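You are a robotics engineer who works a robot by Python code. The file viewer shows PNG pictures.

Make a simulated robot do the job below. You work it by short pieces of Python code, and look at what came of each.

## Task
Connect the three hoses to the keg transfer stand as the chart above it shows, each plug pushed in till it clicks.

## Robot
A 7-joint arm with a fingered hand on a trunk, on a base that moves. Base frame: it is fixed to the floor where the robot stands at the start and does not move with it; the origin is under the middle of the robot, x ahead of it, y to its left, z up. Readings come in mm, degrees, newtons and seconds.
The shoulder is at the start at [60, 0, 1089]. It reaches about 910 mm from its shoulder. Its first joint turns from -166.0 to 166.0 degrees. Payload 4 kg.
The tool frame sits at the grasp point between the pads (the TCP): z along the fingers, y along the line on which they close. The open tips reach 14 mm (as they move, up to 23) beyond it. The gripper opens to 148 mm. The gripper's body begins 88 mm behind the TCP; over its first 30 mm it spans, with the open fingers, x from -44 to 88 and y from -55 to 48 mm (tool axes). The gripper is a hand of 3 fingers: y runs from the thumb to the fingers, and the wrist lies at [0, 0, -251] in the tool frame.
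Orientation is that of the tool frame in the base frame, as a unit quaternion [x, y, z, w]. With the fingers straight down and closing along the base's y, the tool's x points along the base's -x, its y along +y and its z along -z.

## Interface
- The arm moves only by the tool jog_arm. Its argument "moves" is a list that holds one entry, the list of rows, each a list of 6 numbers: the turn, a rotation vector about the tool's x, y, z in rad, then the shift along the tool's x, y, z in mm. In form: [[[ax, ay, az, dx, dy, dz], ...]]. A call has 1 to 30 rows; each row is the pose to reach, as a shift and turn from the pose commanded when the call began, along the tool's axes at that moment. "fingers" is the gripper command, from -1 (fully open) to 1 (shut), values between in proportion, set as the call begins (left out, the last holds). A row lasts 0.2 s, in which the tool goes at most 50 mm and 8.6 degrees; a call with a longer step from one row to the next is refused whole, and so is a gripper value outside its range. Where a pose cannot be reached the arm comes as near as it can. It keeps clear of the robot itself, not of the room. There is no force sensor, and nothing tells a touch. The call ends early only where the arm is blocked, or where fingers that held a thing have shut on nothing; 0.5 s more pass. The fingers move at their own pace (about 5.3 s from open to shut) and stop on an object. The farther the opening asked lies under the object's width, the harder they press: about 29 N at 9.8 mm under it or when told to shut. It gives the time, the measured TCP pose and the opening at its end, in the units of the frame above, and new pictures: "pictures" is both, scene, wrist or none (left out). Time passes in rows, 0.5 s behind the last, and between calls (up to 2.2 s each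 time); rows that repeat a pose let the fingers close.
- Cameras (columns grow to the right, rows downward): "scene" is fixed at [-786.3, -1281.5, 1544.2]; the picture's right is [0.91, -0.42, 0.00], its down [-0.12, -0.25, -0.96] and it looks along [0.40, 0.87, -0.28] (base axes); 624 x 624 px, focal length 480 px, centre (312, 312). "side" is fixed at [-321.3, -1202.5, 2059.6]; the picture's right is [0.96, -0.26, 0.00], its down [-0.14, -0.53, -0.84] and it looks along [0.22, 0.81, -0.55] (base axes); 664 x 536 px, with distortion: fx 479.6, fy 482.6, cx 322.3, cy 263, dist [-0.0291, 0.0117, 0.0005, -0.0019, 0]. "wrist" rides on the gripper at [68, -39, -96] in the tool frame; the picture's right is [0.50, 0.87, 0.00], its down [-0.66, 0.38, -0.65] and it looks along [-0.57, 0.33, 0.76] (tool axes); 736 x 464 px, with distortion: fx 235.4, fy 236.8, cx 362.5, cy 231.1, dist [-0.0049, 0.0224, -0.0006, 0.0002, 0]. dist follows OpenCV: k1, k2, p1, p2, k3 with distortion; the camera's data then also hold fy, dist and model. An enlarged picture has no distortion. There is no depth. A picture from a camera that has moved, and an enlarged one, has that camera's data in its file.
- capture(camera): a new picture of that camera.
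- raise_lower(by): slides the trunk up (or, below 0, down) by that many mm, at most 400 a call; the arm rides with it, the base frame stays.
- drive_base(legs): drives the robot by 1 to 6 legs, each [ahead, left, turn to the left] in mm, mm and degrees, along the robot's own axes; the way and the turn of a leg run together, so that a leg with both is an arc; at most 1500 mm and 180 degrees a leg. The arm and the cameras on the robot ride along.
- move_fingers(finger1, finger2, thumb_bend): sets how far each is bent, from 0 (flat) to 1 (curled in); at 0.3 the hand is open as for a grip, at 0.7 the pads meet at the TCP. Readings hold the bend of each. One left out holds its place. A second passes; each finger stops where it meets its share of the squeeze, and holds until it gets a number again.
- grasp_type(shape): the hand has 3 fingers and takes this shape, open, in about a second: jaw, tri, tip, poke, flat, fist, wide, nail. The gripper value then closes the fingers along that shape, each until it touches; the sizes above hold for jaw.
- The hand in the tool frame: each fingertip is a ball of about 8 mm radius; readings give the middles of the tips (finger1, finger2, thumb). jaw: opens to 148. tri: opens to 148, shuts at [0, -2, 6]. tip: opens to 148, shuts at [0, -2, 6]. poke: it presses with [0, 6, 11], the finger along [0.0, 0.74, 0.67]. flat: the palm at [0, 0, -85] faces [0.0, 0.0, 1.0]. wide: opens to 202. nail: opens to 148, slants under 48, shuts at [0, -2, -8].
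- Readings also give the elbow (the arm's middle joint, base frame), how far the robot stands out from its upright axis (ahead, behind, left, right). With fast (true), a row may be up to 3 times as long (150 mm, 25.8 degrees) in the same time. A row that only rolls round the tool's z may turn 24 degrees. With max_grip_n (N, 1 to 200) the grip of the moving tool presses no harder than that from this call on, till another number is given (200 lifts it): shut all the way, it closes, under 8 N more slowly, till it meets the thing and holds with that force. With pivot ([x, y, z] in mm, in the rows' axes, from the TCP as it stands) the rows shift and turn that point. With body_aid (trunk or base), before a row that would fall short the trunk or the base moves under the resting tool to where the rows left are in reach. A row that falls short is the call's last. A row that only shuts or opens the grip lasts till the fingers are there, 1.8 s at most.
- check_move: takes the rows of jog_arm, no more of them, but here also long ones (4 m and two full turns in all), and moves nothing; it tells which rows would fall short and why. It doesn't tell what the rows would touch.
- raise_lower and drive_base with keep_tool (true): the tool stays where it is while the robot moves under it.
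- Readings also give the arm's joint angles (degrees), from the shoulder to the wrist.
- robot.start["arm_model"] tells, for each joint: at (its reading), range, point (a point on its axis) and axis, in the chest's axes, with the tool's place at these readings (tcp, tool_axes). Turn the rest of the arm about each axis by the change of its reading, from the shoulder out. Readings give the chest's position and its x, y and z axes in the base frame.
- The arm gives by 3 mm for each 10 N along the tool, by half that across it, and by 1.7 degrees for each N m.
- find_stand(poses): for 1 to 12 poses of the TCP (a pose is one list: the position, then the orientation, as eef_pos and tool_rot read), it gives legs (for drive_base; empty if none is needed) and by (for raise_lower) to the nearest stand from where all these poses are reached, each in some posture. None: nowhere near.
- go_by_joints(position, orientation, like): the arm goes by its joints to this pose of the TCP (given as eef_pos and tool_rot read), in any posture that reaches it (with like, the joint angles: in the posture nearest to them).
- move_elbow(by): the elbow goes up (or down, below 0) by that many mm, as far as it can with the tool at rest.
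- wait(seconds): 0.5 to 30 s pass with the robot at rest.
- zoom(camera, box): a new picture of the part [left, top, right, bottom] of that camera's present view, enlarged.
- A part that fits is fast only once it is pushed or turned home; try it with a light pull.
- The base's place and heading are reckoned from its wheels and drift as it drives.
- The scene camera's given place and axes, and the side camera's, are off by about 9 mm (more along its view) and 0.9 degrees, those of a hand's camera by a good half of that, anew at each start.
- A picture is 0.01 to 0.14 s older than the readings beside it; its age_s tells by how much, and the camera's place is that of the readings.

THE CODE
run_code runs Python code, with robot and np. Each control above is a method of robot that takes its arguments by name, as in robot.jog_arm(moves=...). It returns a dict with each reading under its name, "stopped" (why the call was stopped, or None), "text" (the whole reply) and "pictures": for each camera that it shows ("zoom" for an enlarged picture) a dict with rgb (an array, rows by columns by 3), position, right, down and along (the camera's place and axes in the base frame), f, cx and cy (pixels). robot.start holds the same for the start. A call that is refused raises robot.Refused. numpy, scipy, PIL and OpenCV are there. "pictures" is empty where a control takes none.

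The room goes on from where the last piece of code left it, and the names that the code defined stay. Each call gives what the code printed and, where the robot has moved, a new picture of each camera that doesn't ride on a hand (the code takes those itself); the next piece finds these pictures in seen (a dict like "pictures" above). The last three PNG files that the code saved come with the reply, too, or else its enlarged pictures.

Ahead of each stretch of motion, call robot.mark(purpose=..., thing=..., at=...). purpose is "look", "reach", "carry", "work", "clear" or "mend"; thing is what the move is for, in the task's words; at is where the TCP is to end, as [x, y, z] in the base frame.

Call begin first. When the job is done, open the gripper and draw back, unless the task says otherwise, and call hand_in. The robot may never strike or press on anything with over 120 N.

Request:
begin()

```text
The code runs in /workdir/runs/start0.
clock: 0.0
eef_pos: [350.7, -182.4, 1231.2]
tool_rot: [0.0, 1.0, -0.001, 0.0]
opening: 147.6
shape: jaw
bend: [0.3, 0.3, 0.3]
fingertips: [[70.6, 41.2, 5.3], [-70.9, 41.6, 5.8], [-0.3, -82.2, 6.5]]
joint angles: [29.1, -2.3, -3.0, 88.8, -0.1, 93.4, -122.1]
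elbow: [79.8, -13.9, 1426.6]
trunk travel left (down, up): [-524.0, 66.0]
robot x, y, heading: [1.8, 0.5, 0.4]
stands out: [433.0, 285.0, 334.0, 274.0]
chest position: [0.0, -0.5, 1088.9]
chest axes: [[1.0, 0.0, 0.0], [0.0, 1.0, 0.0], [0.0, 0.0, 1.0]]
at 0 s; pictures: scene, side
```

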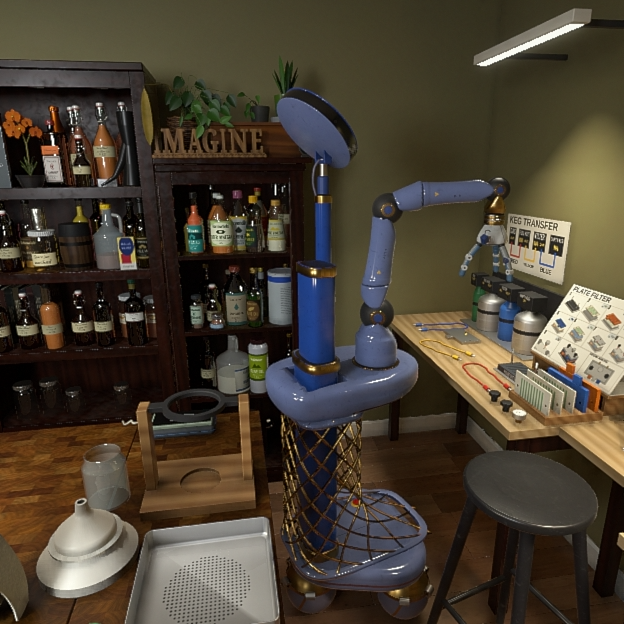

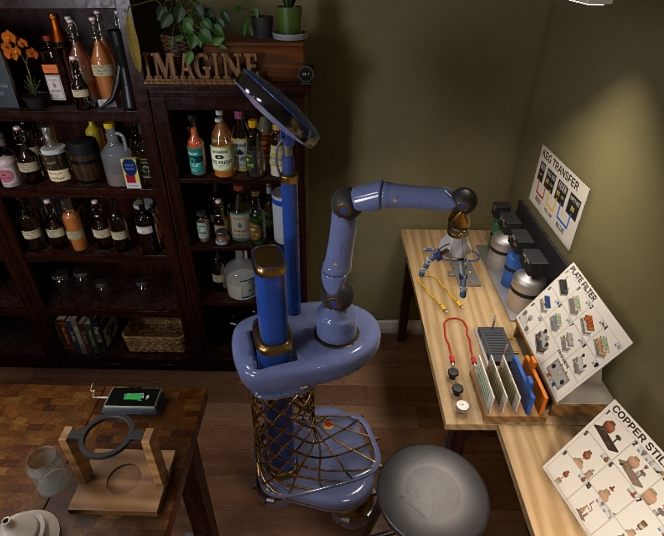

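```python
from PIL import Image
import json
def save(p,name): Image.fromarray(p['rgb']).save(name)
print(robot.start.keys())
print(robot.start['arm_model'])
z1=robot.zoom(camera='scene',box=[490,200,590,300]); save(z1['pictures']['zoom'],'a.png')
z2=robot.zoom(camera='scene',box=[400,260,560,420]); save(z2['pictures']['zoom'],'b.png')
w=robot.capture(camera='wrist'); save(w['pictures']['wrist'],'c.png')
print(w['text'])
print({k:v for k,v in z1['pictures']['zoom'].items() if k!='rgb'})
print({k:v for k,v in w['pictures']['wrist'].items() if k!='rgb'})
```

```text
dict_keys(['stopped', 'text', 'clock', 'eef_pos', 'tool_rot', 'opening', 'shape', 'bend', 'fingertips', 'joint angles', 'elbow', 'trunk travel left (down, up)', 'robot x, y, heading', 'stands out', 'chest position', 'chest axes', 'pictures', 'arm_model'])
{'at': [29.14, -2.27, -2.99, 88.83, -0.12, 93.43, -122.13], 'range': [[-164.0, 164.0], [-84.0, 118.0], [-147.0, 147.0], [2.0, 147.0], [-164.0, 164.0], [-115.0, 115.0], [-172.0, 172.0]], 'point': [[60.0, 0.0, -161.7], [60.0, 0.0, 0.2], [56.5, 1.9, 101.1], [79.3, -13.0, 338.0], [164.9, -66.8, 380.6], [350.7, -183.6, 393.8], [350.7, -183.6, 323.8]], 'axis': [[0.0, 0.0, -1.0], [0.487, 0.8734, 0.0], [-0.0345, 0.0192, 0.9992], [0.5319, 0.8468, 0.0021], [0.8452, -0.531, 0.0598], [0.532, 0.8468, -0.0001], [0.0, -0.0001, -1.0]], 'slides': [False, False, False, False, False, False, False], 'tcp': [350.7, -183.6, 143.1], 'tool_axes': [[-1.0, 0.0001, 0.0], [0.0001, 1.0, -0.0001], [0.0, -0.0001, -1.0]]}
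taken
{'position': array([ -786.3, -1281.5,  1544.2]), 'right': array([ 0.9075, -0.4201,  0.    ]), 'down': array([-0.1157, -0.2499, -0.9613]), 'along': array([ 0.4038,  0.8724, -0.2754]), 'f': 2995.3, 'cx': -1110.7, 'cy': 698.9, 'age_s': 0.075}
{'position': array([ 283. , -221.9, 1328.6]), 'right': array([-5.00e-01,  8.66e-01, -6.00e-04]), 'down': array([0.6552, 0.3787, 0.6537]), 'along': array([ 0.5663,  0.3264, -0.7568]), 'f': 235.4, 'cx': 362.5, 'cy': 231.1, 'fy': 236.8, 'dist': array([-0.0049,  0.0224, -0.0006,  0.0002,  0.    ]), 'model': 'radial', 'age_s': 0.07}
at 0 s; pictures: a.png, b.png, c.png
```

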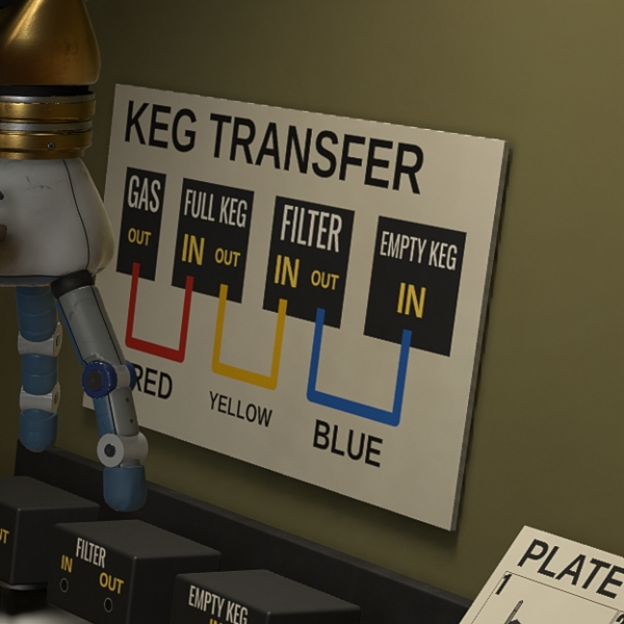

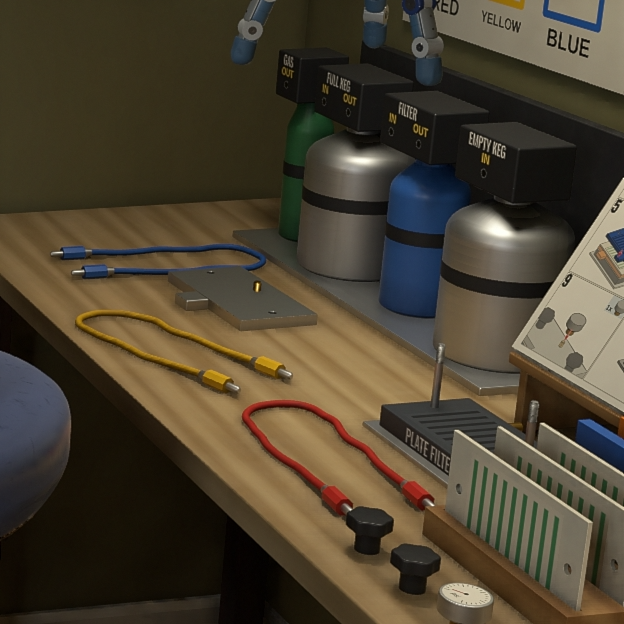

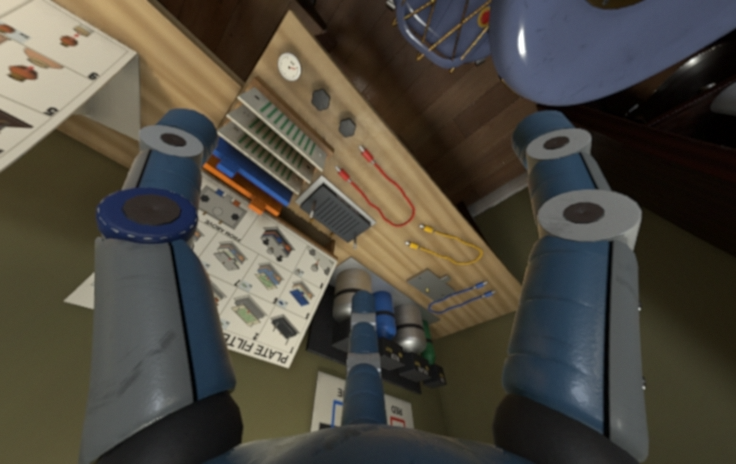

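```python
Z={}
def zoom(cam,box,name):
    p=robot.zoom(camera=cam,box=list(box))['pictures']['zoom']; Z[name]=p; save(p,name+'.png'); return p
zoom('scene',[462,262,552,352],'s_sock')
zoom('scene',[408,300,488,380],'s_hose')
zoom('side',[405,195,565,355],'d_all')
for k in Z: print(k,Z[k]['rgb'].shape,{a:b for a,b in Z[k].items() if a!='rgb'})
```

```text
s_sock (624, 624, 3) {'position': array([ -786.3, -1281.5,  1544.2]), 'right': array([ 0.9075, -0.4201,  0.    ]), 'down': array([-0.1157, -0.2499, -0.9613]), 'along': array([ 0.4038,  0.8724, -0.2754]), 'f': 3328.2, 'cx': -1040.0, 'cy': 346.7, 'age_s': 0.075}
s_hose (624, 624, 3) {'position': array([ -786.3, -1281.5,  1544.2]), 'right': array([ 0.9075, -0.4201,  0.    ]), 'down': array([-0.1157, -0.2499, -0.9613]), 'along': array([ 0.4038,  0.8724, -0.2754]), 'f': 3744.2, 'cx': -748.8, 'cy': 93.6, 'age_s': 0.075}
d_all (536, 664, 3) {'position': array([ -321.3, -1202.5,  2059.6]), 'right': array([ 0.965 , -0.2624,  0.    ]), 'down': array([-0.1431, -0.5262, -0.8383]), 'along': array([ 0.22  ,  0.8089, -0.5453]), 'f': 1602.3, 'cx': -216.3, 'cy': 228.1, 'age_s': 0.076}
at 0 s; pictures: s_sock.png, s_hose.png, d_all.png
```

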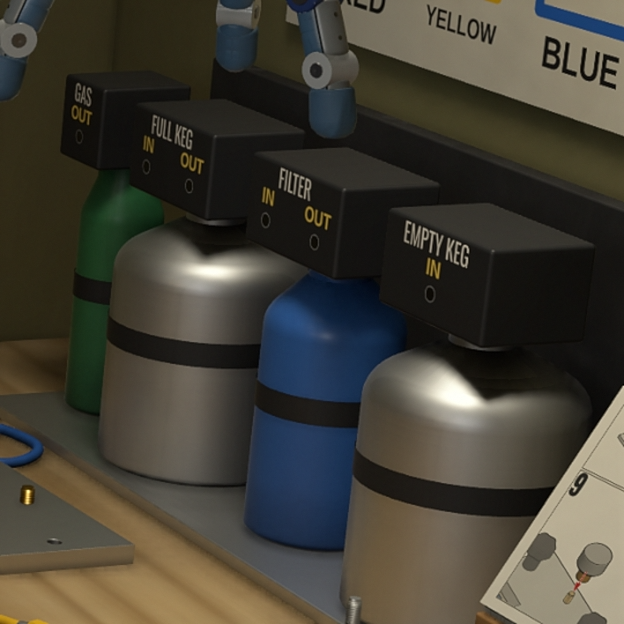

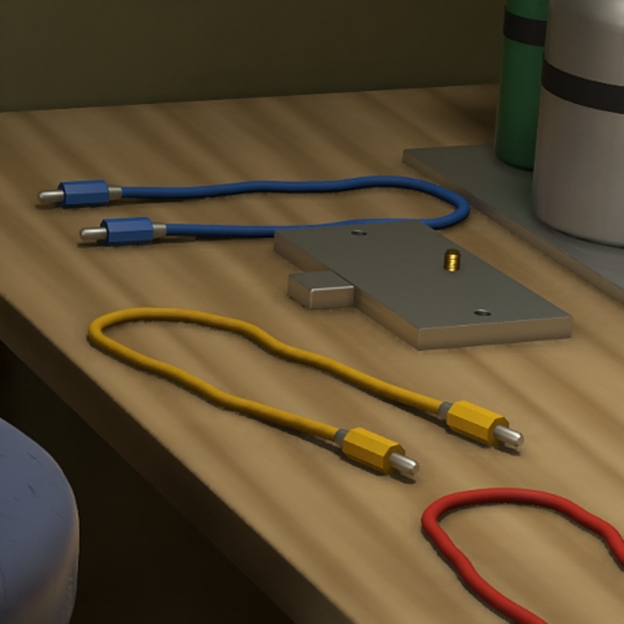

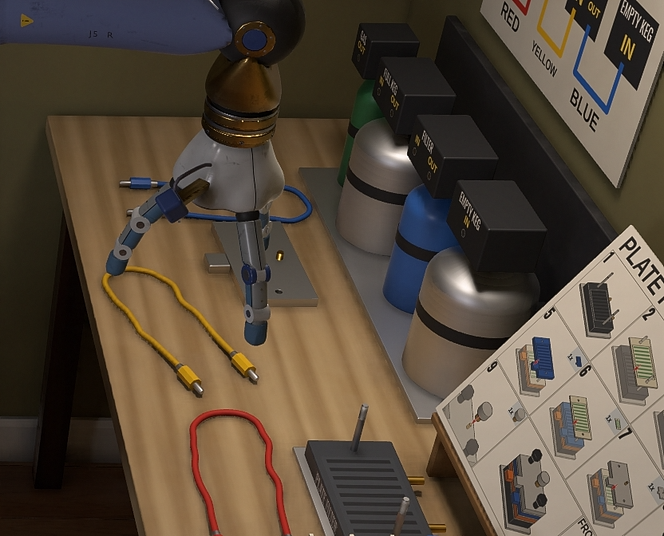

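```python
zoom('side',[470,195,560,285],'d_sock')
zoom('side',[405,235,505,325],'d_hose')
zoom('side',[415,300,515,390],'d_red')
```

```text
at 0 s; pictures: d_sock.png, d_hose.png, d_red.png
```

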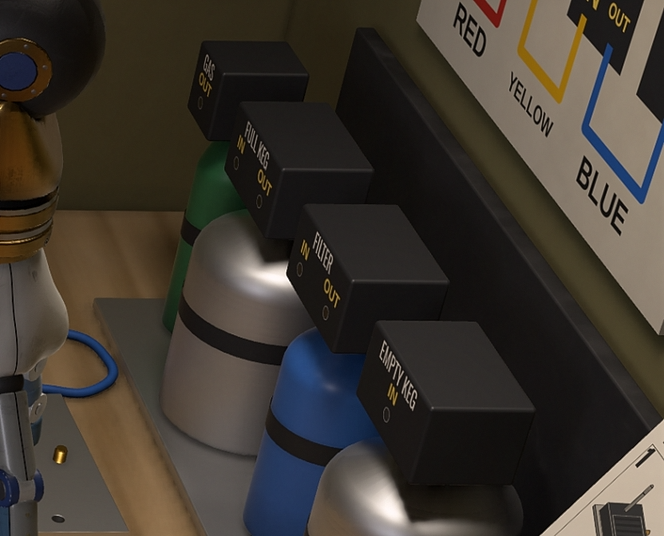

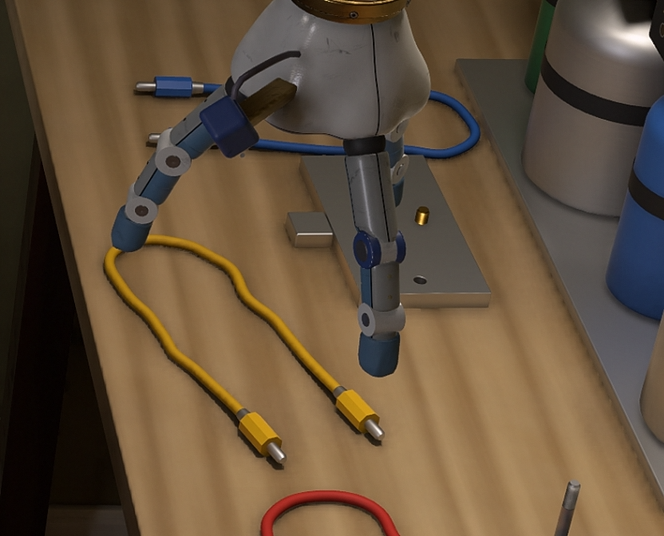

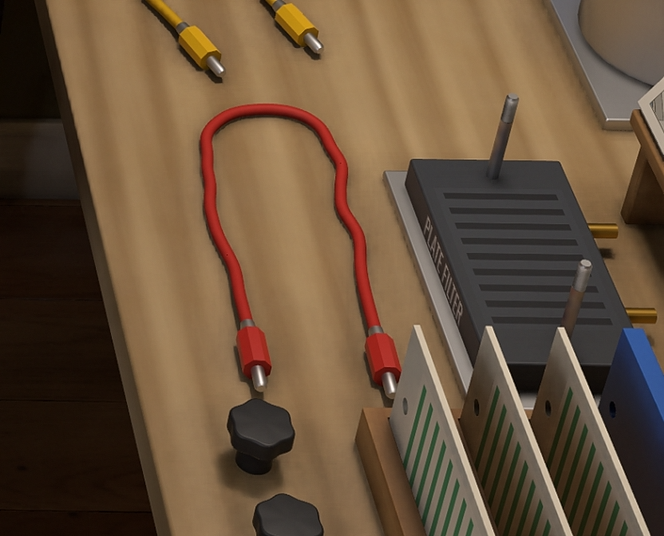

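```python
zoom('scene',[452,345,542,435],'s_red')
zoom('wrist',[310,130,470,240],'w_red')
zoom('wrist',[380,210,540,325],'w_yb')
```

```text
at 0 s; pictures: s_red.png, w_red.png, w_yb.png
```

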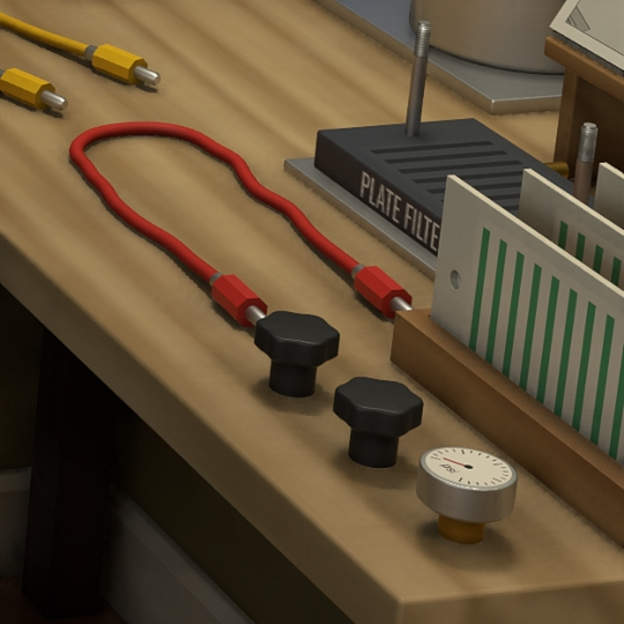

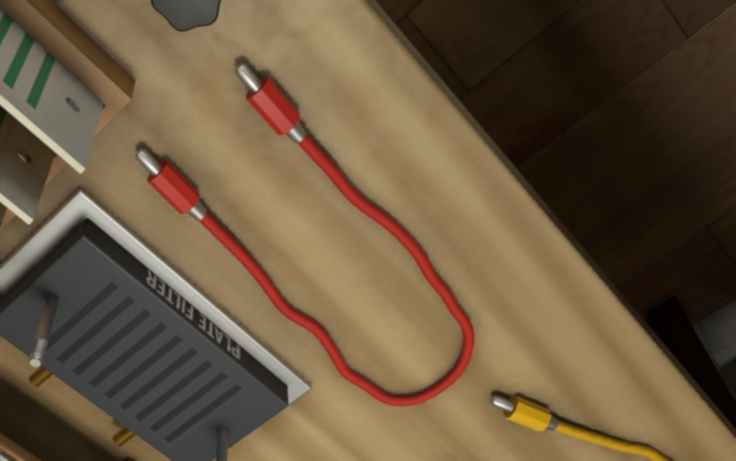

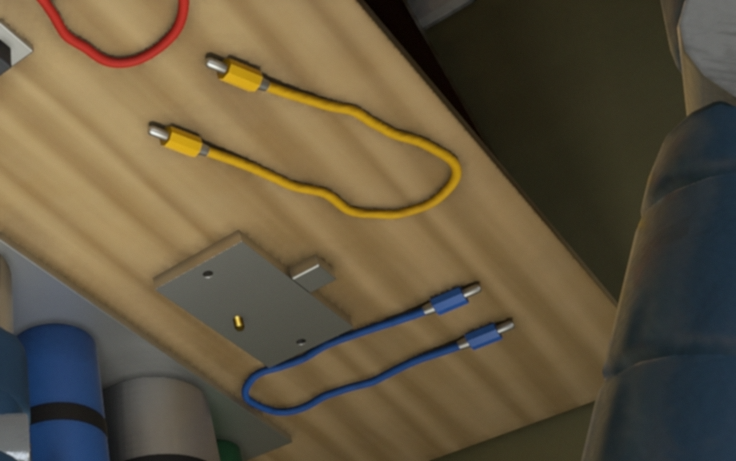

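```python
zoom('wrist',[330,310,455,392],'w_sock')
zoom('scene',[440,190,540,290],'s_hand')
zoom('wrist',[265,35,390,150],'w_knob')
```

```text
at 0 s; pictures: w_sock.png, s_hand.png, w_knob.png
```

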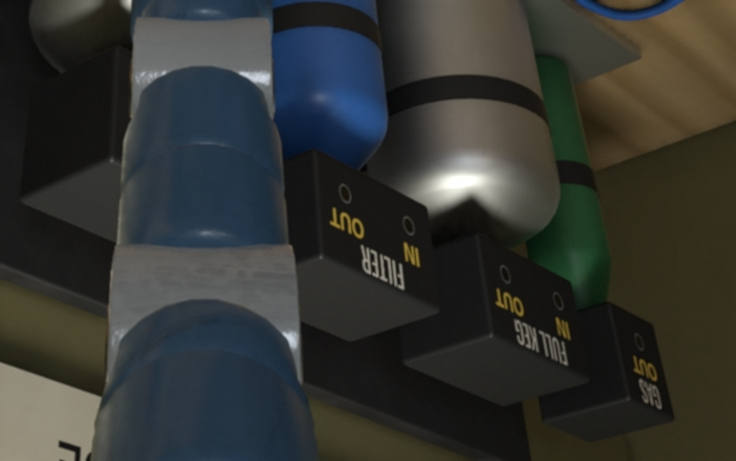

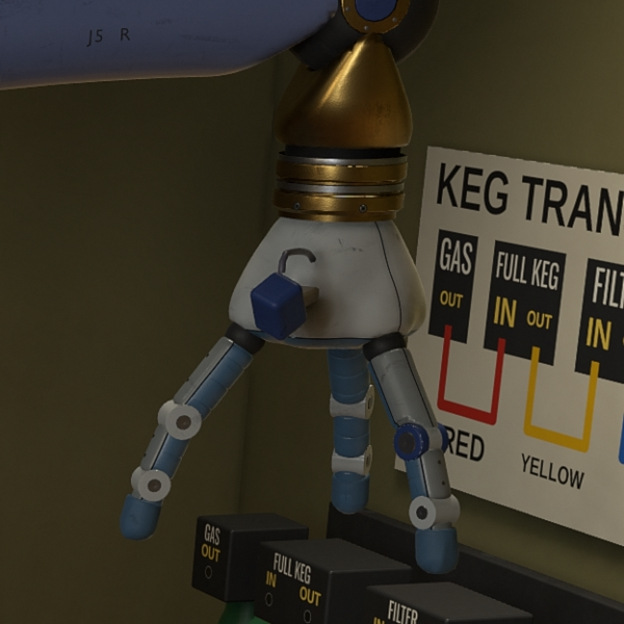

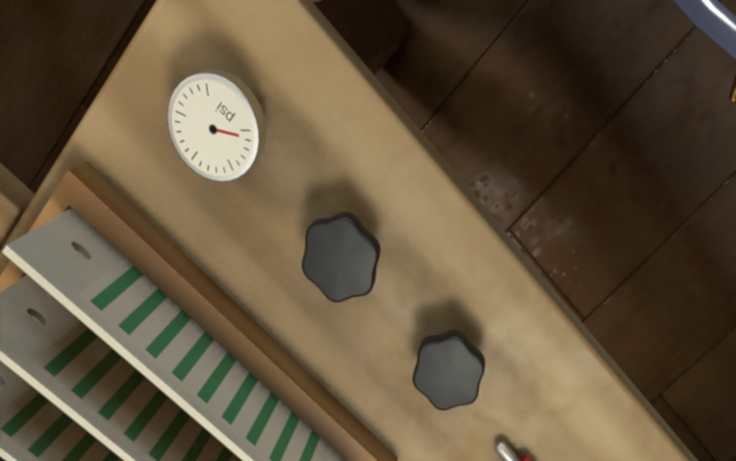

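```python
from scipy.spatial.transform import Rotation as Rot
from scipy.optimize import least_squares
np.set_printoptions(precision=2,suppress=True,linewidth=150)
CAM={'s':'scene','d':'side','w':'wrist'}
cal={'s':np.zeros(6),'d':np.zeros(6),'w':np.zeros(6)}
def campose(name,c=None):
    p=Z[name]; c=(c or cal)[name[0]]
    R=np.array([p['right'],p['down'],p['along']]).T
    U,_,Vt=np.linalg.svd(R); R=U@Vt
    return p['position']+R@c[:3], R@Rot.from_rotvec(np.radians(c[3:])).as_matrix()
def proj(name,X,c=None):
    o,R=campose(name,c); p=Z[name]; q=(np.asarray(X,float)-o)@R
    return np.stack([p['f']*q[...,0]/q[...,2]+p['cx'],p.get('fy',p['f'])*q[...,1]/q[...,2]+p['cy']],-1)
def ray(name,u,v,c=None):
    o,R=campose(name,c); p=Z[name]
    d=R@np.array([(u-p['cx'])/p['f'],(v-p['cy'])/p.get('fy',p['f']),1]); return o,d/np.linalg.norm(d)
def tri(obs,c=None):
    A=np.zeros((3,3));b=np.zeros(3)
    for n,u,v in obs:
        o,d=ray(n,u,v,c); M=np.eye(3)-np.outer(d,d); A+=M;b+=M@o
    return np.linalg.solve(A,b)
def onz(name,u,v,z):
    o,d=ray(name,u,v); return o+d*(z-o[2])/d[2]
OBS={
'gas':[('s_sock',79.5,135.5),('d_sock',200,102),('w_sock',639,341)],
'fk_in':[('s_sock',146,166),('d_sock',236.5,162),('w_sock',559,301)],
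'fk_out':[('s_sock',189,186),('d_sock',259.5,201),('w_sock',505,273)],
'f_in':[('s_sock',265.5,220),('d_sock',299.5,269),('w_sock',408,225)],
'f_out':[('s_sock',314.5,242),('d_sock',325.5,313),('w_sock',345,193)],
'e_in':[('s_sock',430,294),('d_sock',386.5,414.5)],
'yA_c':[('s_hose',372,449),('d_hose',260,433),('w_yb',242,73)],
'yA_t':[('s_hose',415,467),('d_hose',282,460),('w_yb',207,60)],
'yB_c':[('s_hose',476,422),('d_hose',357,410),('w_yb',183,140)],
'yB_t':[('s_hose',520,439),('d_hose',380,437),('w_yb',150,127)],
'bF_c':[('s_hose',85,193),('d_hose',173,87),('w_yb',484,336)],
'bF_t':[('s_hose',38,197),('d_hose',135,88),('w_yb',513,322)],
'bN_c':[('s_hose',128,230),('w_yb',449,301)],
'bN_t':[('s_hose',80,235),('d_hose',147,139),('w_yb',480,287)],
'rA_c':[('s_red',238,298),('d_red',254,349),('w_red',274,106)],
'rA_t':[('d_red',261,389),('w_red',241,65)],
'rB_c':[('s_red',382,289),('d_red',383,355),('w_red',174,188)],
'rB_t':[('d_red',391,395),('w_red',140,149)],
'h1':[('s_hose',482,312),('d_hose',420,280),('w_yb',208,274)],
'h2':[('s_hose',359,232),('w_yb',301,342)],
'pin':[('s_hose',452,253),('d_hose',423,210),('w_yb',239,326)],
'gauge':[('s_red',468,466),('w_knob',213,129)],
'rod2':[('s_red',590,127),('d_red',585,263),('w_red',36,362)],
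'knob1':[('s_red',297,331),('d_red',261,422),('w_knob',449,371)],
}
def T_of(r): return np.array(r['eef_pos'],float),Rot.from_quat(r['tool_rot']).as_matrix()
p0,R0=T_of(robot.start)
tips0=[p0+R0@np.array(t) for t in robot.start['fingertips']]
for n in ['s_hand','d_hose']: print(n,proj(n,tips0))
for k,o in OBS.items():
    X=tri(o); print(k,X,[ (proj(n,X)-[u,v]).round(1).tolist() for n,u,v in o])
print({a:b for a,b in Z['w_red'].items() if a!='rgb'})
```

```text
s_hand [[168.81 558.82]
 [377.86 535.75]
 [464.55 596.88]]
d_hose [[133.5  274.63]
 [384.84 233.53]
 [381.91 398.  ]]
gas [1026.37  587.05  992.93] [[19.1, 16.9], [-4.2, 9.2], [26.9, 30.1]]
fk_in [987.66 478.21 997.9 ] [[20.4, 14.6], [-6.6, 11.1], [25.5, 30.7]]
fk_out [ 963.06  411.56 1001.14] [[21.1, 13.1], [-8.1, 12.8], [24.8, 31.5]]
f_in [ 922.97  303.46 1007.42] [[21.3, 10.0], [-10.5, 14.6], [22.1, 31.6]]
f_out [ 901.15  241.63 1009.92] [[20.9, 8.6], [-12.3, 14.8], [19.1, 31.2]]
e_in [ 892.06  148.64 1001.67] [[9.5, 4.5], [-7.7, -5.6]]
yA_c [574.81 183.39 800.62] [[21.1, -3.1], [-8.9, 16.2], [14.2, 10.7]]
yA_t [575.82 151.23 802.08] [[21.0, -4.0], [-7.7, 15.5], [14.5, 9.1]]
yB_c [650.57 186.69 802.95] [[21.1, -3.1], [-10.2, 16.2], [12.3, 11.0]]
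yB_t [649.71 152.86 805.54] [[20.5, -4.1], [-9.8, 15.5], [11.7, 10.0]]
bF_c [741.53 657.13 778.12] [[16.5, 12.4], [-5.8, 13.8], [17.0, 17.7]]
bF_t [712.24 668.64 775.19] [[17.2, 13.4], [-5.6, 13.6], [18.4, 18.0]]
bN_c [691.6  543.49 792.15] [[21.0, 13.4], [18.4, 4.6]]
bN_t [684.75 586.32 778.56] [[17.7, 10.9], [-4.9, 14.2], [18.7, 16.6]]
rA_c [472.28 -92.66 800.05] [[13.5, -8.4], [-6.9, 12.4], [9.9, 5.6]]
rA_t [ 457.73 -129.43  815.75] [[-2.6, 0.2], [-2.3, 2.0]]
rB_c [ 544.5  -119.47  802.34] [[11.5, -8.2], [-8.1, 11.8], [6.7, 6.2]]
rB_t [ 528.41 -154.85  815.67] [[-5.8, 1.5], [-4.2, 4.8]]
h1 [770.58 311.41 807.07] [[22.8, 1.4], [-9.7, 16.2], [13.9, 13.0]]
h2 [784.84 435.35 814.54] [[22.9, 7.0], [16.2, 0.6]]
pin [813.2  383.9  814.25] [[23.4, 4.1], [-9.5, 17.5], [15.6, 15.6]]
gauge [ 396.39 -305.98  816.45] [[5.5, -0.5], [5.0, -2.0]]
rod2 [ 638.99 -155.28  888.94] [[9.7, -4.4], [-11.9, 10.0], [1.9, 9.7]]
knob1 [ 435.9  -165.32  820.03] [[10.8, -9.1], [-5.6, 11.5], [8.8, 4.9]]
{'position': array([ 283. , -221.9, 1328.6]), 'right': array([-0.5 ,  0.87, -0.  ]), 'down': array([0.66, 0.38, 0.65]), 'along': array([ 0.57,  0.33, -0.76]), 'f': 992.4, 'cx': 252.1, 'cy': 423.3, 'age_s': 0.07}
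at 0 s; pictures: none, as the robot has not moved
```

```python
zoom('scene',[350,165,530,345],'s_arm')
zoom('side',[300,165,500,326],'d_arm')
zoom('side',[408,225,498,298],'d_hand')
wr=p0+R0@np.array([0,0,-251.]); el=np.array(robot.start['elbow']); sh=np.array([60,-0.5,1089.1])
for n in ['s_arm','d_arm','d_hand']: print(n,proj(n,[wr,el,sh]+tips0))
```

```text
s_arm [[528.95 107.63]
 [151.8  169.68]
 [109.73 530.02]
 [405.82 397.11]
 [521.96 384.29]
 [570.12 418.26]]
d_arm [[540.85 142.86]
 [158.7  153.42]
 [125.89 452.22]
 [403.79 385.58]
 [542.79 362.85]
 [541.18 453.81]]
d_hand [[ 407.61 -126.19]
 [-438.29 -102.81]
 [-510.93  558.59]
 [ 104.22  411.09]
 [ 411.91  360.77]
 [ 408.33  562.12]]
at 0 s; pictures: s_arm.png, d_arm.png, d_hand.png
```

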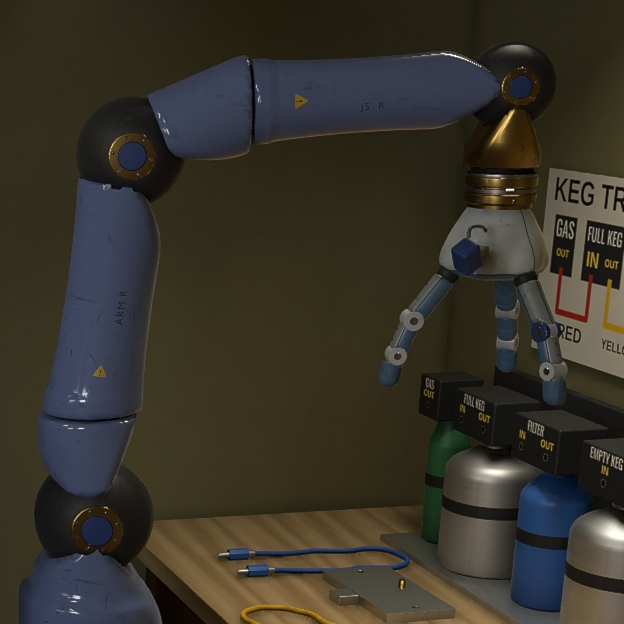

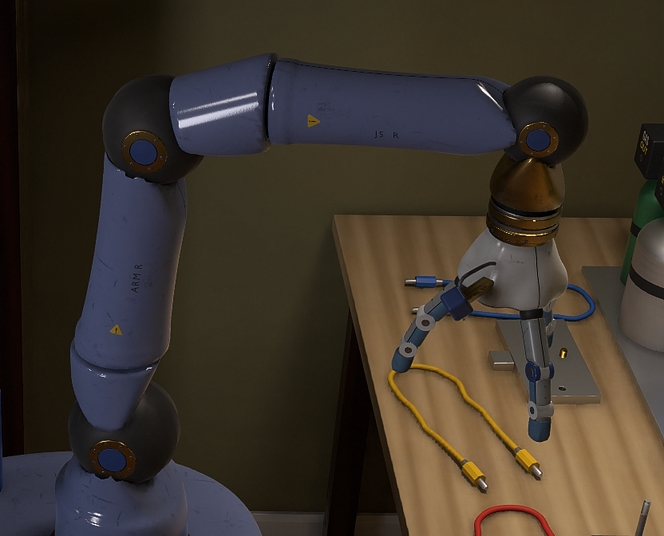

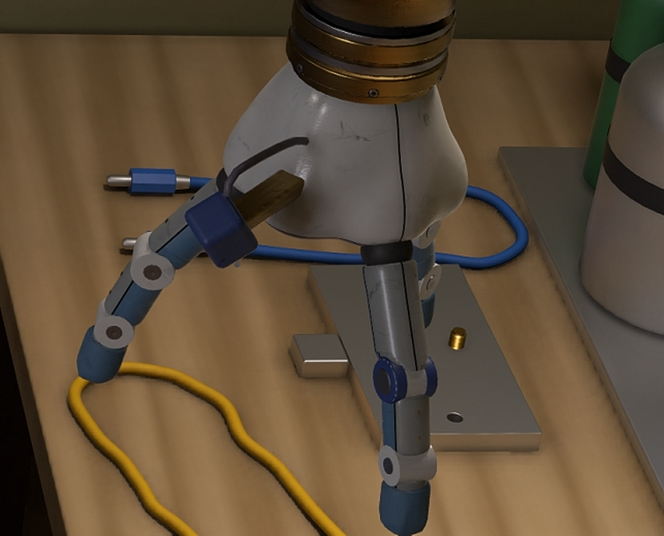

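```python
KNOWN=[('s_arm',515,83,wr,1.5),('s_arm',131,149,el,4),('s_arm',94,513,sh,3),('d_arm',545,120,wr,1.5),('d_arm',156,129,el,4),('d_arm',124,429,sh,3),
('s_hand',139,523,tips0[0],1.2),('s_hand',350,498,tips0[1],1.2),('s_hand',436,556,tips0[2],1.2),('d_hand',98,363,tips0[0],1.2),('d_hand',404,515,tips0[2],1.2)]
SOCK=['gas','fk_in','fk_out','f_in','f_out','e_in']
def perp(n,u,v,X,c):
    o,R=campose(n,c); p=Z[n]; q=(X-o)@R
    return np.array([q[0]-q[2]*(u-p['cx'])/p['f'], q[1]-q[2]*(v-p['cy'])/p['f']])*q[2]/np.linalg.norm(q), np.linalg.norm(q)
def BA():
    global cal,P
    keys=list(OBS)
    x0=np.concatenate([cal['s'],cal['d'],cal['w']]+[tri(OBS[k]) for k in keys])
    def un(x): return {'s':x[:6],'d':x[6:12],'w':x[12:18]},{k:x[18+3*i:21+3*i] for i,k in enumerate(keys)}
    def f(x):
        c,Pp=un(x); r=[]
        for k,s in (('s',1),('d',1),('w',0.55)):
            r+=list(c[k][:3]/(np.array([6,6,10])*s))+list(c[k][3:]/(0.6*s))
        for k in keys:
            for n,u,v in OBS[k]:
                e,d=perp(n,u,v,Pp[k],c); r+=list(e/max(0.4,1.5*d/Z[n]['f']))
        for n,u,v,X,s in KNOWN:
            e,d=perp(n,u,v,X,c); r+=list(e/s)
        zs=np.array([Pp[k][2] for k in keys if k[-2:] in('_c','_t')]); r+=list((zs-zs.mean())/0.7)
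        zs=np.array([Pp[k][2] for k in SOCK]); r+=list((zs-zs.mean())/0.3)
        return np.array(r)
    s=least_squares(f,x0,loss='soft_l1'); cal,P=un(s.x); print('cost',s.cost,len(s.fun),cal)
BA()
for k,o in OBS.items(): print(k,P[k],[ (proj(n,P[k])-[u,v]).round(1).tolist() for n,u,v in o])
for n,u,v,X,s in KNOWN: print(n,proj(n,X)-[u,v])
S=np.array([P[k] for k in SOCK]); print(np.diff(S,axis=0),np.linalg.norm(np.diff(S,axis=0),axis=1))
```

```text
cost 12.507420226514059 190 {'s': array([ 1.05,  2.9 , 14.85, -0.38,  0.6 ,  0.57]), 'd': array([ 0.1 ,  0.06,  3.15, -0.86,  0.06, -0.27]), 'w': array([-0.41,  0.72,  4.5 , -0.2 ,  0.02, -0.31])}
gas [1010.18  552.9   985.2 ] [[-0.3, 0.5], [0.4, 0.2], [0.2, 0.5]]
fk_in [983.01 458.15 985.19] [[-0.0, -0.1], [-0.2, -0.1], [-0.4, 0.0]]
fk_out [965.51 399.47 985.18] [[0.3, -0.2], [-0.5, 0.2], [-0.0, 0.4]]
f_in [938.05 304.07 985.2 ] [[0.2, 0.0], [0.2, -0.0], [0.4, -0.3]]
f_out [921.37 246.74 985.2 ] [[0.1, 0.1], [-0.1, -0.6], [-0.1, -0.4]]
e_in [885.4  122.3  985.19] [[0.3, 0.1], [-0.2, -0.2]]
yA_c [592.95 190.83 769.72] [[-0.1, 0.1], [-1.0, 0.2], [-1.0, 0.8]]
yA_t [595.18 159.71 769.79] [[-0.1, 0.5], [0.4, -0.2], [0.4, -0.1]]
yB_c [672.66 196.78 769.65] [[-0.1, -0.2], [-0.9, 0.2], [-0.9, 0.5]]
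yB_t [674.15 164.89 769.86] [[-0.5, 1.0], [0.1, -0.1], [-0.3, 0.5]]
bF_c [736.41 628.86 769.75] [[-0.7, -0.0], [0.4, -0.0], [-1.0, -0.4]]
bF_t [704.45 635.98 769.63] [[0.5, -0.1], [-0.0, -0.1], [1.0, -0.5]]
bN_c [713.47 554.07 769.68] [[-0.0, -0.1], [-0.2, -0.2]]
bN_t [680.85 561.07 769.57] [[0.1, -0.8], [0.6, 0.0], [1.0, -1.9]]
rA_c [487.71 -90.64 769.74] [[0.2, -0.2], [-0.3, 0.8], [0.3, 0.4]]
rA_t [ 476.75 -120.15  769.48] [[-0.6, -2.2], [-1.4, -0.4]]
rB_c [ 563.45 -116.57  769.86] [[-0.2, 0.1], [0.4, 1.2], [0.7, 0.3]]
rB_t [ 551.18 -146.63  769.6 ] [[-0.3, -0.6], [-0.5, -0.1]]
h1 [793.41 321.7  775.04] [[0.2, 0.1], [0.0, -0.5], [0.1, -0.5]]
h2 [833.3  474.01 774.1 ] [[0.1, 0.0], [0.1, 0.0]]
pin [833.32 391.36 785.06] [[0.4, 0.1], [-0.1, 0.6], [0.9, 0.8]]
gauge [ 408.38 -309.31  794.76] [[0.5, -0.1], [0.8, -0.3]]
rod2 [ 661.89 -152.01  857.61] [[-0.4, -0.1], [0.8, -0.1], [0.1, -0.4]]
knob1 [ 449.19 -165.99  791.99] [[-0.3, -0.7], [0.4, 1.2], [0.4, 0.1]]
s_arm [-3.48  0.54]
s_arm [1.52 0.38]
s_arm [-0.66  0.83]
d_arm [-3.07  0.51]
d_arm [2.21 0.3 ]
d_arm [-0.3  -0.23]
s_hand [ 1.16 -0.65]
s_hand [-0.69 -0.52]
s_hand [1.53 1.5 ]
d_hand [ 3.04 -0.94]
d_hand [ 0.25 -0.4 ]
[[ -27.17  -94.75   -0.02]
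 [ -17.5   -58.68   -0.01]
 [ -27.46  -95.4     0.02]
 [ -16.68  -57.33   -0.  ]
 [ -35.97 -124.44   -0.  ]] [ 98.57  61.24  99.27  59.7  129.53]
at 0 s; pictures: none, as the robot has not moved
```

```python
d=np.linalg.svd(S-S.mean(0))[2][0]; d*=np.sign(d[1]); d[2]=0; EV=d/np.linalg.norm(d); EU=np.array([EV[1],-EV[0],0]); EZ=np.array([0,0,1.])
B=np.array([EU,EV,EZ]).T
def uv(X): return np.asarray(X)@B
def W(u,v,z): return B@np.array([u,v,z],float)
print('heading',np.degrees(np.arctan2(EU[1],EU[0])))
for k in P: print(k,uv(P[k]))
print('edge',uv(onz('d_all',47,117,761)),uv(onz('d_all',143,535,761)),uv(onz('s_red',402,600,761)))
print('e box top',[uv(tri(o)) for o in ([('s_sock',389,209),('d_sock',377,321)],[('s_sock',495,252),('d_sock',432,411)],[('s_sock',594,245),('d_sock',536,409)],[('s_sock',484,347),('d_sock',412,485)])])
print('gas box top',[uv(tri(o)) for o in ([('s_sock',67,74),('d_sock',203,41)],[('s_sock',190,88),('d_sock',309,74)])])
print('backboard',uv(tri([('s_sock',214,60),('d_sock',357,28)])))
print('plate',[uv(onz('s_hose',*q,774.5)) for q in [(275,233),(420,329),(571,317),(425,222),(289,274),(311,289)]])
print('stand base',uv(tri([('s_hose',404,150),('d_hose',456,59)])),uv(tri([('s_red',492,100),('d_red',604,121)])))
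red=[(300,140),(330,172),(360,202),(390,223),(415,250),(440,288),(462,318),(469,345),(458,372),(430,393),(400,401),(375,393),(345,368),(320,332),(285,308),(260,275),(230,240),(204,216)]
Q=np.array([onz('w_red',*q,765) for q in red]); print('L',np.linalg.norm(np.diff(Q,axis=0),axis=1).sum())
zoom('side',[150,130,450,372],'d_cab')
zoom('scene',[230,280,480,530],'s_cab')
zoom('wrist',[325,138,385,176],'w_red2')
```

```text
heading -16.174950365126254
gas [816.17 812.42 985.2 ]
fk_in [816.48 713.85 985.19]
fk_out [816.01 652.62 985.18]
f_in [816.21 553.35 985.2 ]
f_out [816.16 493.64 985.2 ]
e_in [816.28 364.11 985.19]
yA_c [516.31 348.46 769.72]
yA_t [527.13 319.19 769.79]
yB_c [591.21 376.37 769.65]
yB_t [601.53 346.17 769.86]
bF_c [532.08 809.11 769.75]
bF_t [499.4  807.04 769.63]
bN_c [530.88 730.89 769.68]
bN_t [497.6  728.53 769.57]
rA_c [493.65  48.8  769.74]
rA_t [491.35  17.42 769.48]
rB_c [573.62  45.   769.86]
rB_t [570.21  12.72 769.6 ]
h1 [672.39 529.99 775.04]
h2 [668.26 687.38 774.1 ]
pin [691.31 608.01 785.06]
gauge [ 478.38 -183.31  794.76]
rod2 [678.04  38.4  857.61]
knob1 [477.65 -34.29 791.99]
edge [ 417.01 1021.03  761.  ] [414.22  75.82 761.  ] [ 418.55 -234.45  761.  ]
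e box top [array([ 818.15,  418.94, 1025.38]), array([ 816.73,  306.72, 1026.71]), array([ 885.78,  312.21, 1026.04]), array([818.52, 307.8 , 967.19])]
gas box top [array([ 817.34,  840.33, 1026.19]), array([ 887.33,  788.63, 1023.68])]
backboard [ 948.88  864.96 1026.99]
plate [array([614.43, 694.18, 774.5 ]), array([623.21, 510.51, 774.5 ]), array([720.85, 513.77, 774.5 ]), array([718.1 , 697.53, 774.5 ]), array([589.4 , 617.72, 774.5 ]), array([590.71, 589.09, 774.5 ])]
stand base [782.32 859.59 770.05] [778.83 269.62 773.42]
L 481.1421587420943
at 0 s; pictures: d_cab.png, s_cab.png, w_red2.png
```

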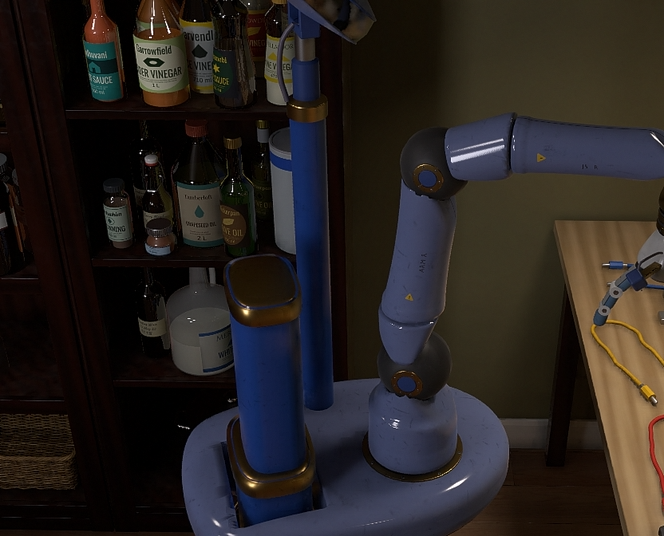

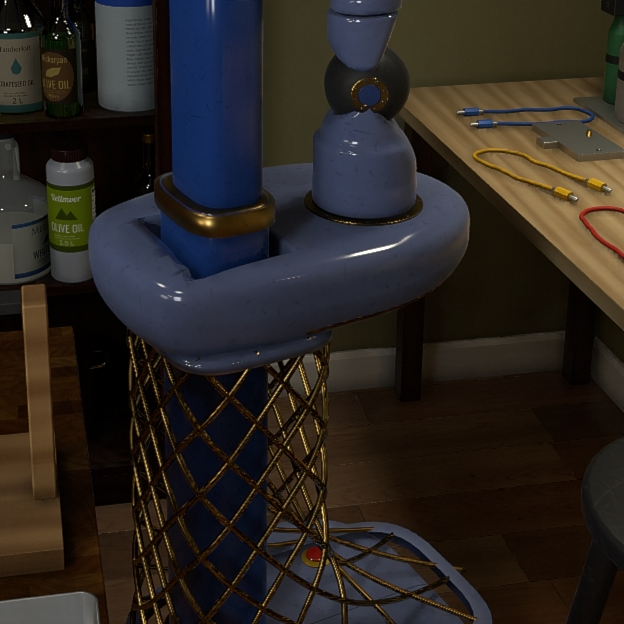

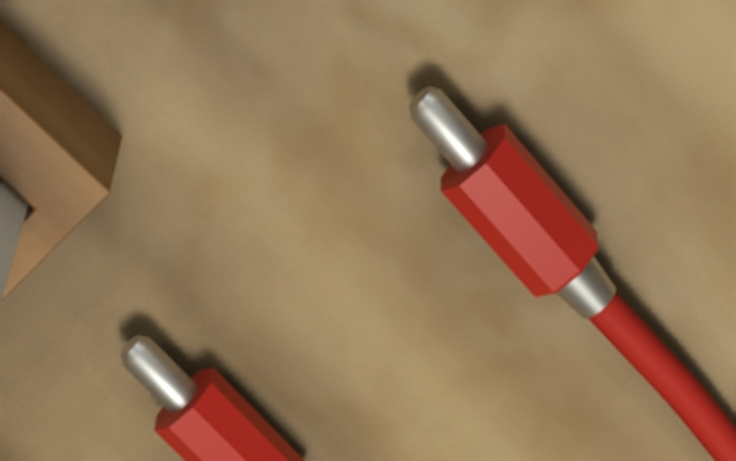

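```python
p=zoom('side',[130,270,480,536],'d_floor'); Image.fromarray((255*(p['rgb']/255.)**0.5).astype('uint8')).save('d_floor.png')
zoom('scene',[448,346,478,366],'s_y2')
zoom('side',[440,350,484,372],'d_r2')
```

```text
at 0 s; pictures: d_floor.png, s_y2.png, d_r2.png
```

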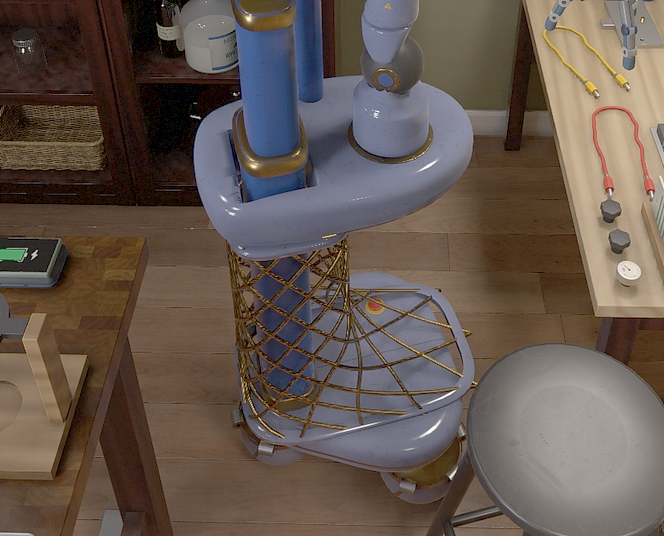

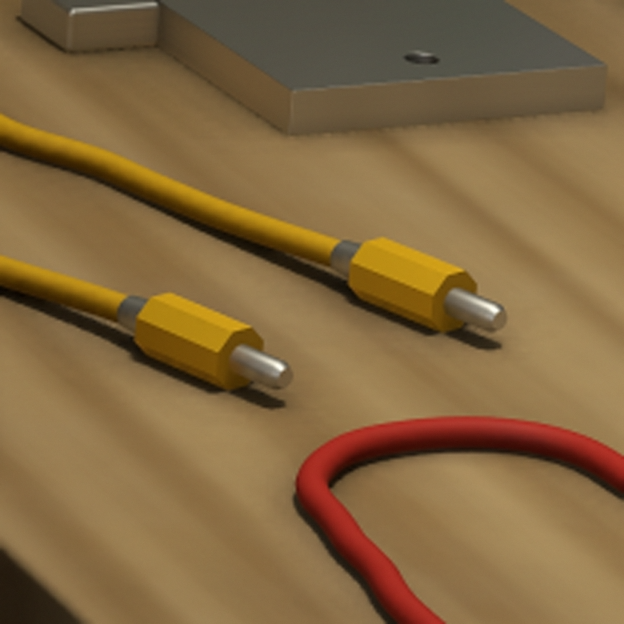

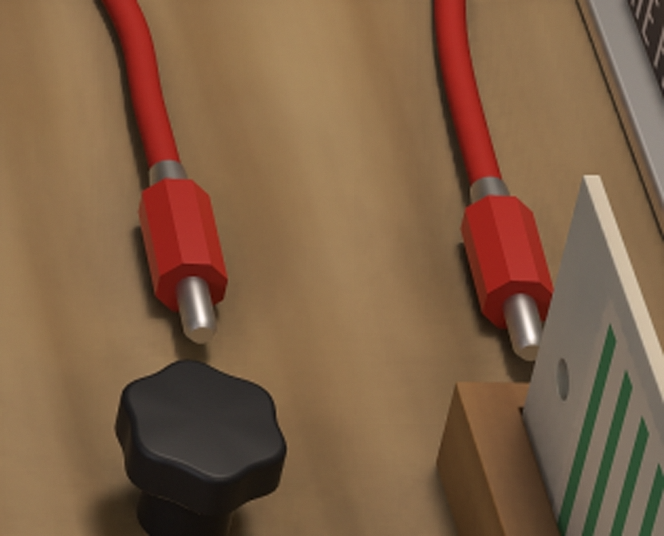

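```python
print('cabinet',uv(onz('d_floor',135,207,0)),uv(onz('d_floor',0,204,0)),'leg',uv(onz('d_floor',512,150,0)),'island corner',uv(onz('d_floor',147,237,750)),uv(onz('d_floor',147,237,900)))
print('chest front',tri([('d_cab',508,450),('s_cab',469,232)]))
print('rack corner',uv(tri([('d_r2',457,383),('w_red2',109,191),('s_red',397,312)])),'sheet top',uv(tri([('d_r2',592,176),('s_red',453,175),('w_red',82,171)])))
print('filter',uv(tri([('s_red',317,130),('d_red',410,159),('w_red',288,404)])),uv(onz('w_red',79,189,765)),uv(onz('w_red',84,235,790)))
print('rod1',uv(tri([('s_red',424,24),('d_red',512,97)])))
def Rhand(head,a):
    "head: bench heading of the plug's pin, a: lean of the hand back over the hose; finger2 leads"
    h=np.radians(head); a=np.radians(a)
    f=B@np.array([np.cos(h),np.sin(h),0]); z=np.sin(a)*f-np.cos(a)*EZ; e2=np.cos(a)*f+np.sin(a)*EZ
    Mw=np.array([e2,np.cross(z,e2),z]).T
    return Mw@MT.T
E2=np.array([np.cos(np.radians(150)),np.sin(np.radians(150)),0]); MT=np.array([E2,np.cross(EZ,E2),EZ]).T
G=-E2*10+EZ*9
def pose(c,head,a,g=None):
    R=Rhand(head,a); return W(*c)-R@(G if g is None else g),R
def pl(p,R): return [float(x) for x in list(p)+list(Rot.from_matrix(R).as_quat())]
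A=30
poses=[pose((531,731,770),184,A),pose((532,809,770),184,A),pose((591,376,770),-71,A),pose((516,348,770),-70,A),pose((574,45,770),-96,A),pose((550,480,770),-120,A)]+[pose((801,uv(P[k])[1],985),0,A) for k in SOCK]
r=robot.find_stand(poses=[pl(*q) for q in poses]); print(r['text'])
```

```text
cabinet [-700.34  687.58    0.  ] [-1117.07   690.43     0.  ] leg [485.13 967.56   0.  ] island corner [-395.66  -90.31  750.  ] [-347.25 -222.38  900.  ]
chest front [247.83  23.57 838.98]
rack corner [543.79 -15.42 787.32] sheet top [559.31 -24.61 865.72]
filter [627.59 208.01 790.29] [619.23   5.96 765.  ] [628.4   21.99 790.  ]
rod1 [676.62 192.   858.35]
legs: [[375.0, 525.0, 0.0], [0.0, 0.0, -15.0]]
by: 0.0
at 0 s; pictures: scene, side
```

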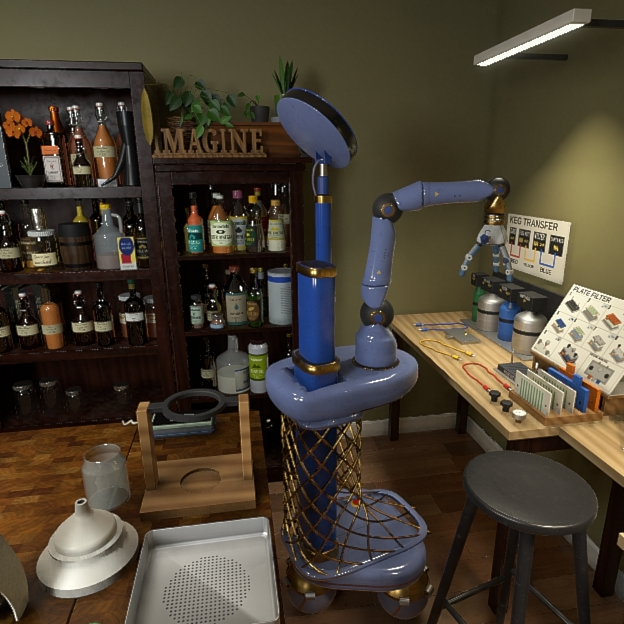

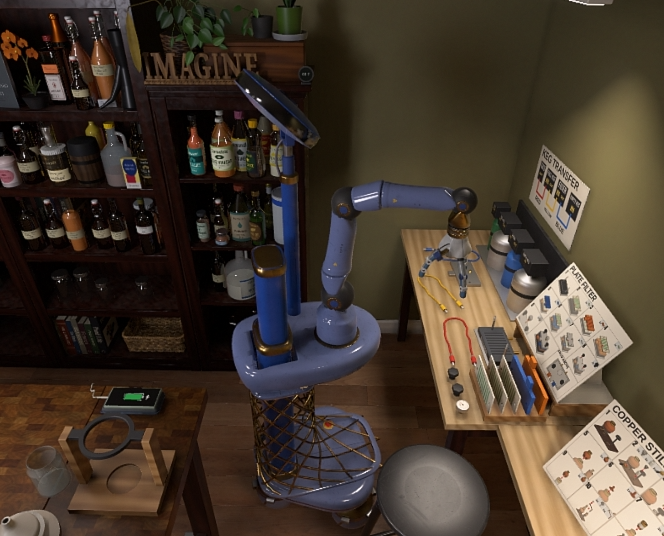

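```python
am=robot.start['arm_model']; AT=np.array(am['at']); RG=np.array(am['range']); PT=np.array(am['point']); AX=np.array(am['axis'])
AX/=np.linalg.norm(AX,axis=1)[:,None]
def rv(a,t):
    K=np.array([[0,-a[2],a[1]],[a[2],0,-a[0]],[-a[1],a[0],0]]); return np.eye(3)+np.sin(t)*K+(1-np.cos(t))*K@K
def fk(q,ch):
    t,R=ch[0].copy(),ch[1].copy(); pts=[]
    for i in range(7):
        pts.append(t+R@PT[i]); Ri=rv(AX[i],np.radians(q[i]-AT[i])); t=t+R@(PT[i]-Ri@PT[i]); R=R@Ri
    return t+R@np.array(am['tcp']),R@np.array(am['tool_axes']).T,pts
def ik(p,R,ch,q0,wq=0.003):
    q0=np.clip(q0,RG[:,0]+1,RG[:,1]-1)
    def f(q):
        a,b,_=fk(q,ch); return np.concatenate([a-p,np.degrees(Rot.from_matrix(R.T@b).as_rotvec())*3,wq*(q-q0),[0.004*q[2]]])
    s=least_squares(f,q0,bounds=(RG[:,0],RG[:,1])); return s.x,np.linalg.norm(s.fun[:6])
print('cab right',uv(tri([('s_cab',168,125),('d_cab',345,116)])), [uv(o+dd*(688-uv(o)[1])/uv(dd)[1]) for o,dd in [ray('d_cab',346,250),ray('d_cab',343,50)]])
names=['bN','bF','yB','yA','rB','rA']+SOCK
for bu,bv in [(150,480),(170,520)]:
    ch=(W(bu,bv,1089),B); print(bu,bv)
    for n,(p,R) in zip(names,poses):
        best=min((ik(p,R,ch,np.array([0,40,0,70,0,60,j7])) for j7 in (-120,0,120)),key=lambda t:t[1])
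        print(n,best[0].round(0),round(best[1],1))
```

```text
cab right [ -63.35 1675.27  610.57] [array([-78.36, 688.  , 874.8 ]), array([ -77.92,  688.  , 1321.42])]
150 480
bN [-27.  56.   5.  90.  10.  62. 140.] 0.0
bF [-34.  62.   6.  76.  12.  68. 147.] 0.0
yB [-37.  52. -39. 128.   8.   3.  15.] 0.0
yA [ -4.  40.  -8. 143.  59. -27. -50.] 0.0
rB [ 35.  54.  -7.  95. -56.  24.  48.] 0.0
rA [-14.  47.   1. 113. -31.  46. 101.] 0.0
gas [-35.  45.   1.  68. -25.  45. -10.] 0.0
fk_in [-25.  36.   3.  84. -25.  36. -16.] 0.0
fk_out [-17.  32.   4.  91. -23.  31. -23.] 0.0
f_in [ -4.  28.   7.  97. -17.  26. -37.] 0.0
f_out [  6.  27.  10.  98. -12.  25. -48.] 0.0
e_in [ 10.  29.  -5.  95.  20.  28. -89.] 0.0
170 520
bN [-24.  52.   5.  99.   9.  57. 137.] 0.0
bF [-31.  57.   6.  88.  12.  62. 143.] 0.0
yB [ -6.  42. -12. 132.  76. -20. -68.] 0.0
yA [  8.  40.  -6. 145.  47. -30. -48.] 0.0
rB [ 41.  55.  -6.  92. -55.  23.  42.] 0.0
rA [-10.  45.  -1. 119. -35.  41. 101.] 0.0
gas [-32.  37.   2.  80. -27.  39.  -9.] 0.0
fk_in [-21.  30.   3.  93. -26.  31. -18.] 0.0
fk_out [-13.  27.   4.  99. -23.  27. -26.] 0.0
f_in [  3.  24.   9. 103. -14.  23. -44.] 0.0
f_out [ -4.  24.  -9. 103.  14.  23. -75.] 0.0
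e_in [ 16.  28.  -4.  97.  24.  29. -98.] 0.0
at 0 s; pictures: none, as the robot has not moved
```

```python
zoom('scene',[240,70,440,270],'s_head'); zoom('side',[200,40,400,200],'d_head')
print('mast',tri([('d_cab',309,108),('s_head',(321-240)*3.12,(199-70)*3.12)]))
for q in [(345,381),(400,379),(460,393),(495,415),(230,412),(195,440),(182,475)]: print(q,onz('d_cab',*q,870))
for q in [(355,273),(400,280),(440,290),(475,360),(478,385),(445,445),(400,470),(240,440),(232,415)]: print(q,onz('d_floor',*q,230))
zoom('wrist',[380,0,736,224],'w_body')
```

```text
mast [ -57.92  163.49 1447.14]
(345, 381) [ 10.91 252.8  870.  ]
(400, 379) [108.06 233.11 870.  ]
(460, 393) [199.91 167.76 870.  ]
(495, 415) [239.14  95.6  870.  ]
(230, 412) [-201.22  220.22  870.  ]
(195, 440) [-268.26  163.46  870.  ]
(182, 475) [-298.44   84.94  870.  ]
(355, 273) [ 58.85 256.26 230.  ]
(400, 280) [162.06 206.34 230.  ]
(440, 290) [248.72 151.78 230.  ]
(475, 360) [262.06 -53.94 230.  ]
(478, 385) [ 245.85 -114.87  230.  ]
(445, 445) [ 128.25 -227.36  230.  ]
(400, 470) [  21.06 -253.9   230.  ]
(240, 440) [-286.89 -105.09  230.  ]
(232, 415) [-295.11  -44.49  230.  ]
at 0 s; pictures: s_head.png, d_head.png, w_body.png
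```

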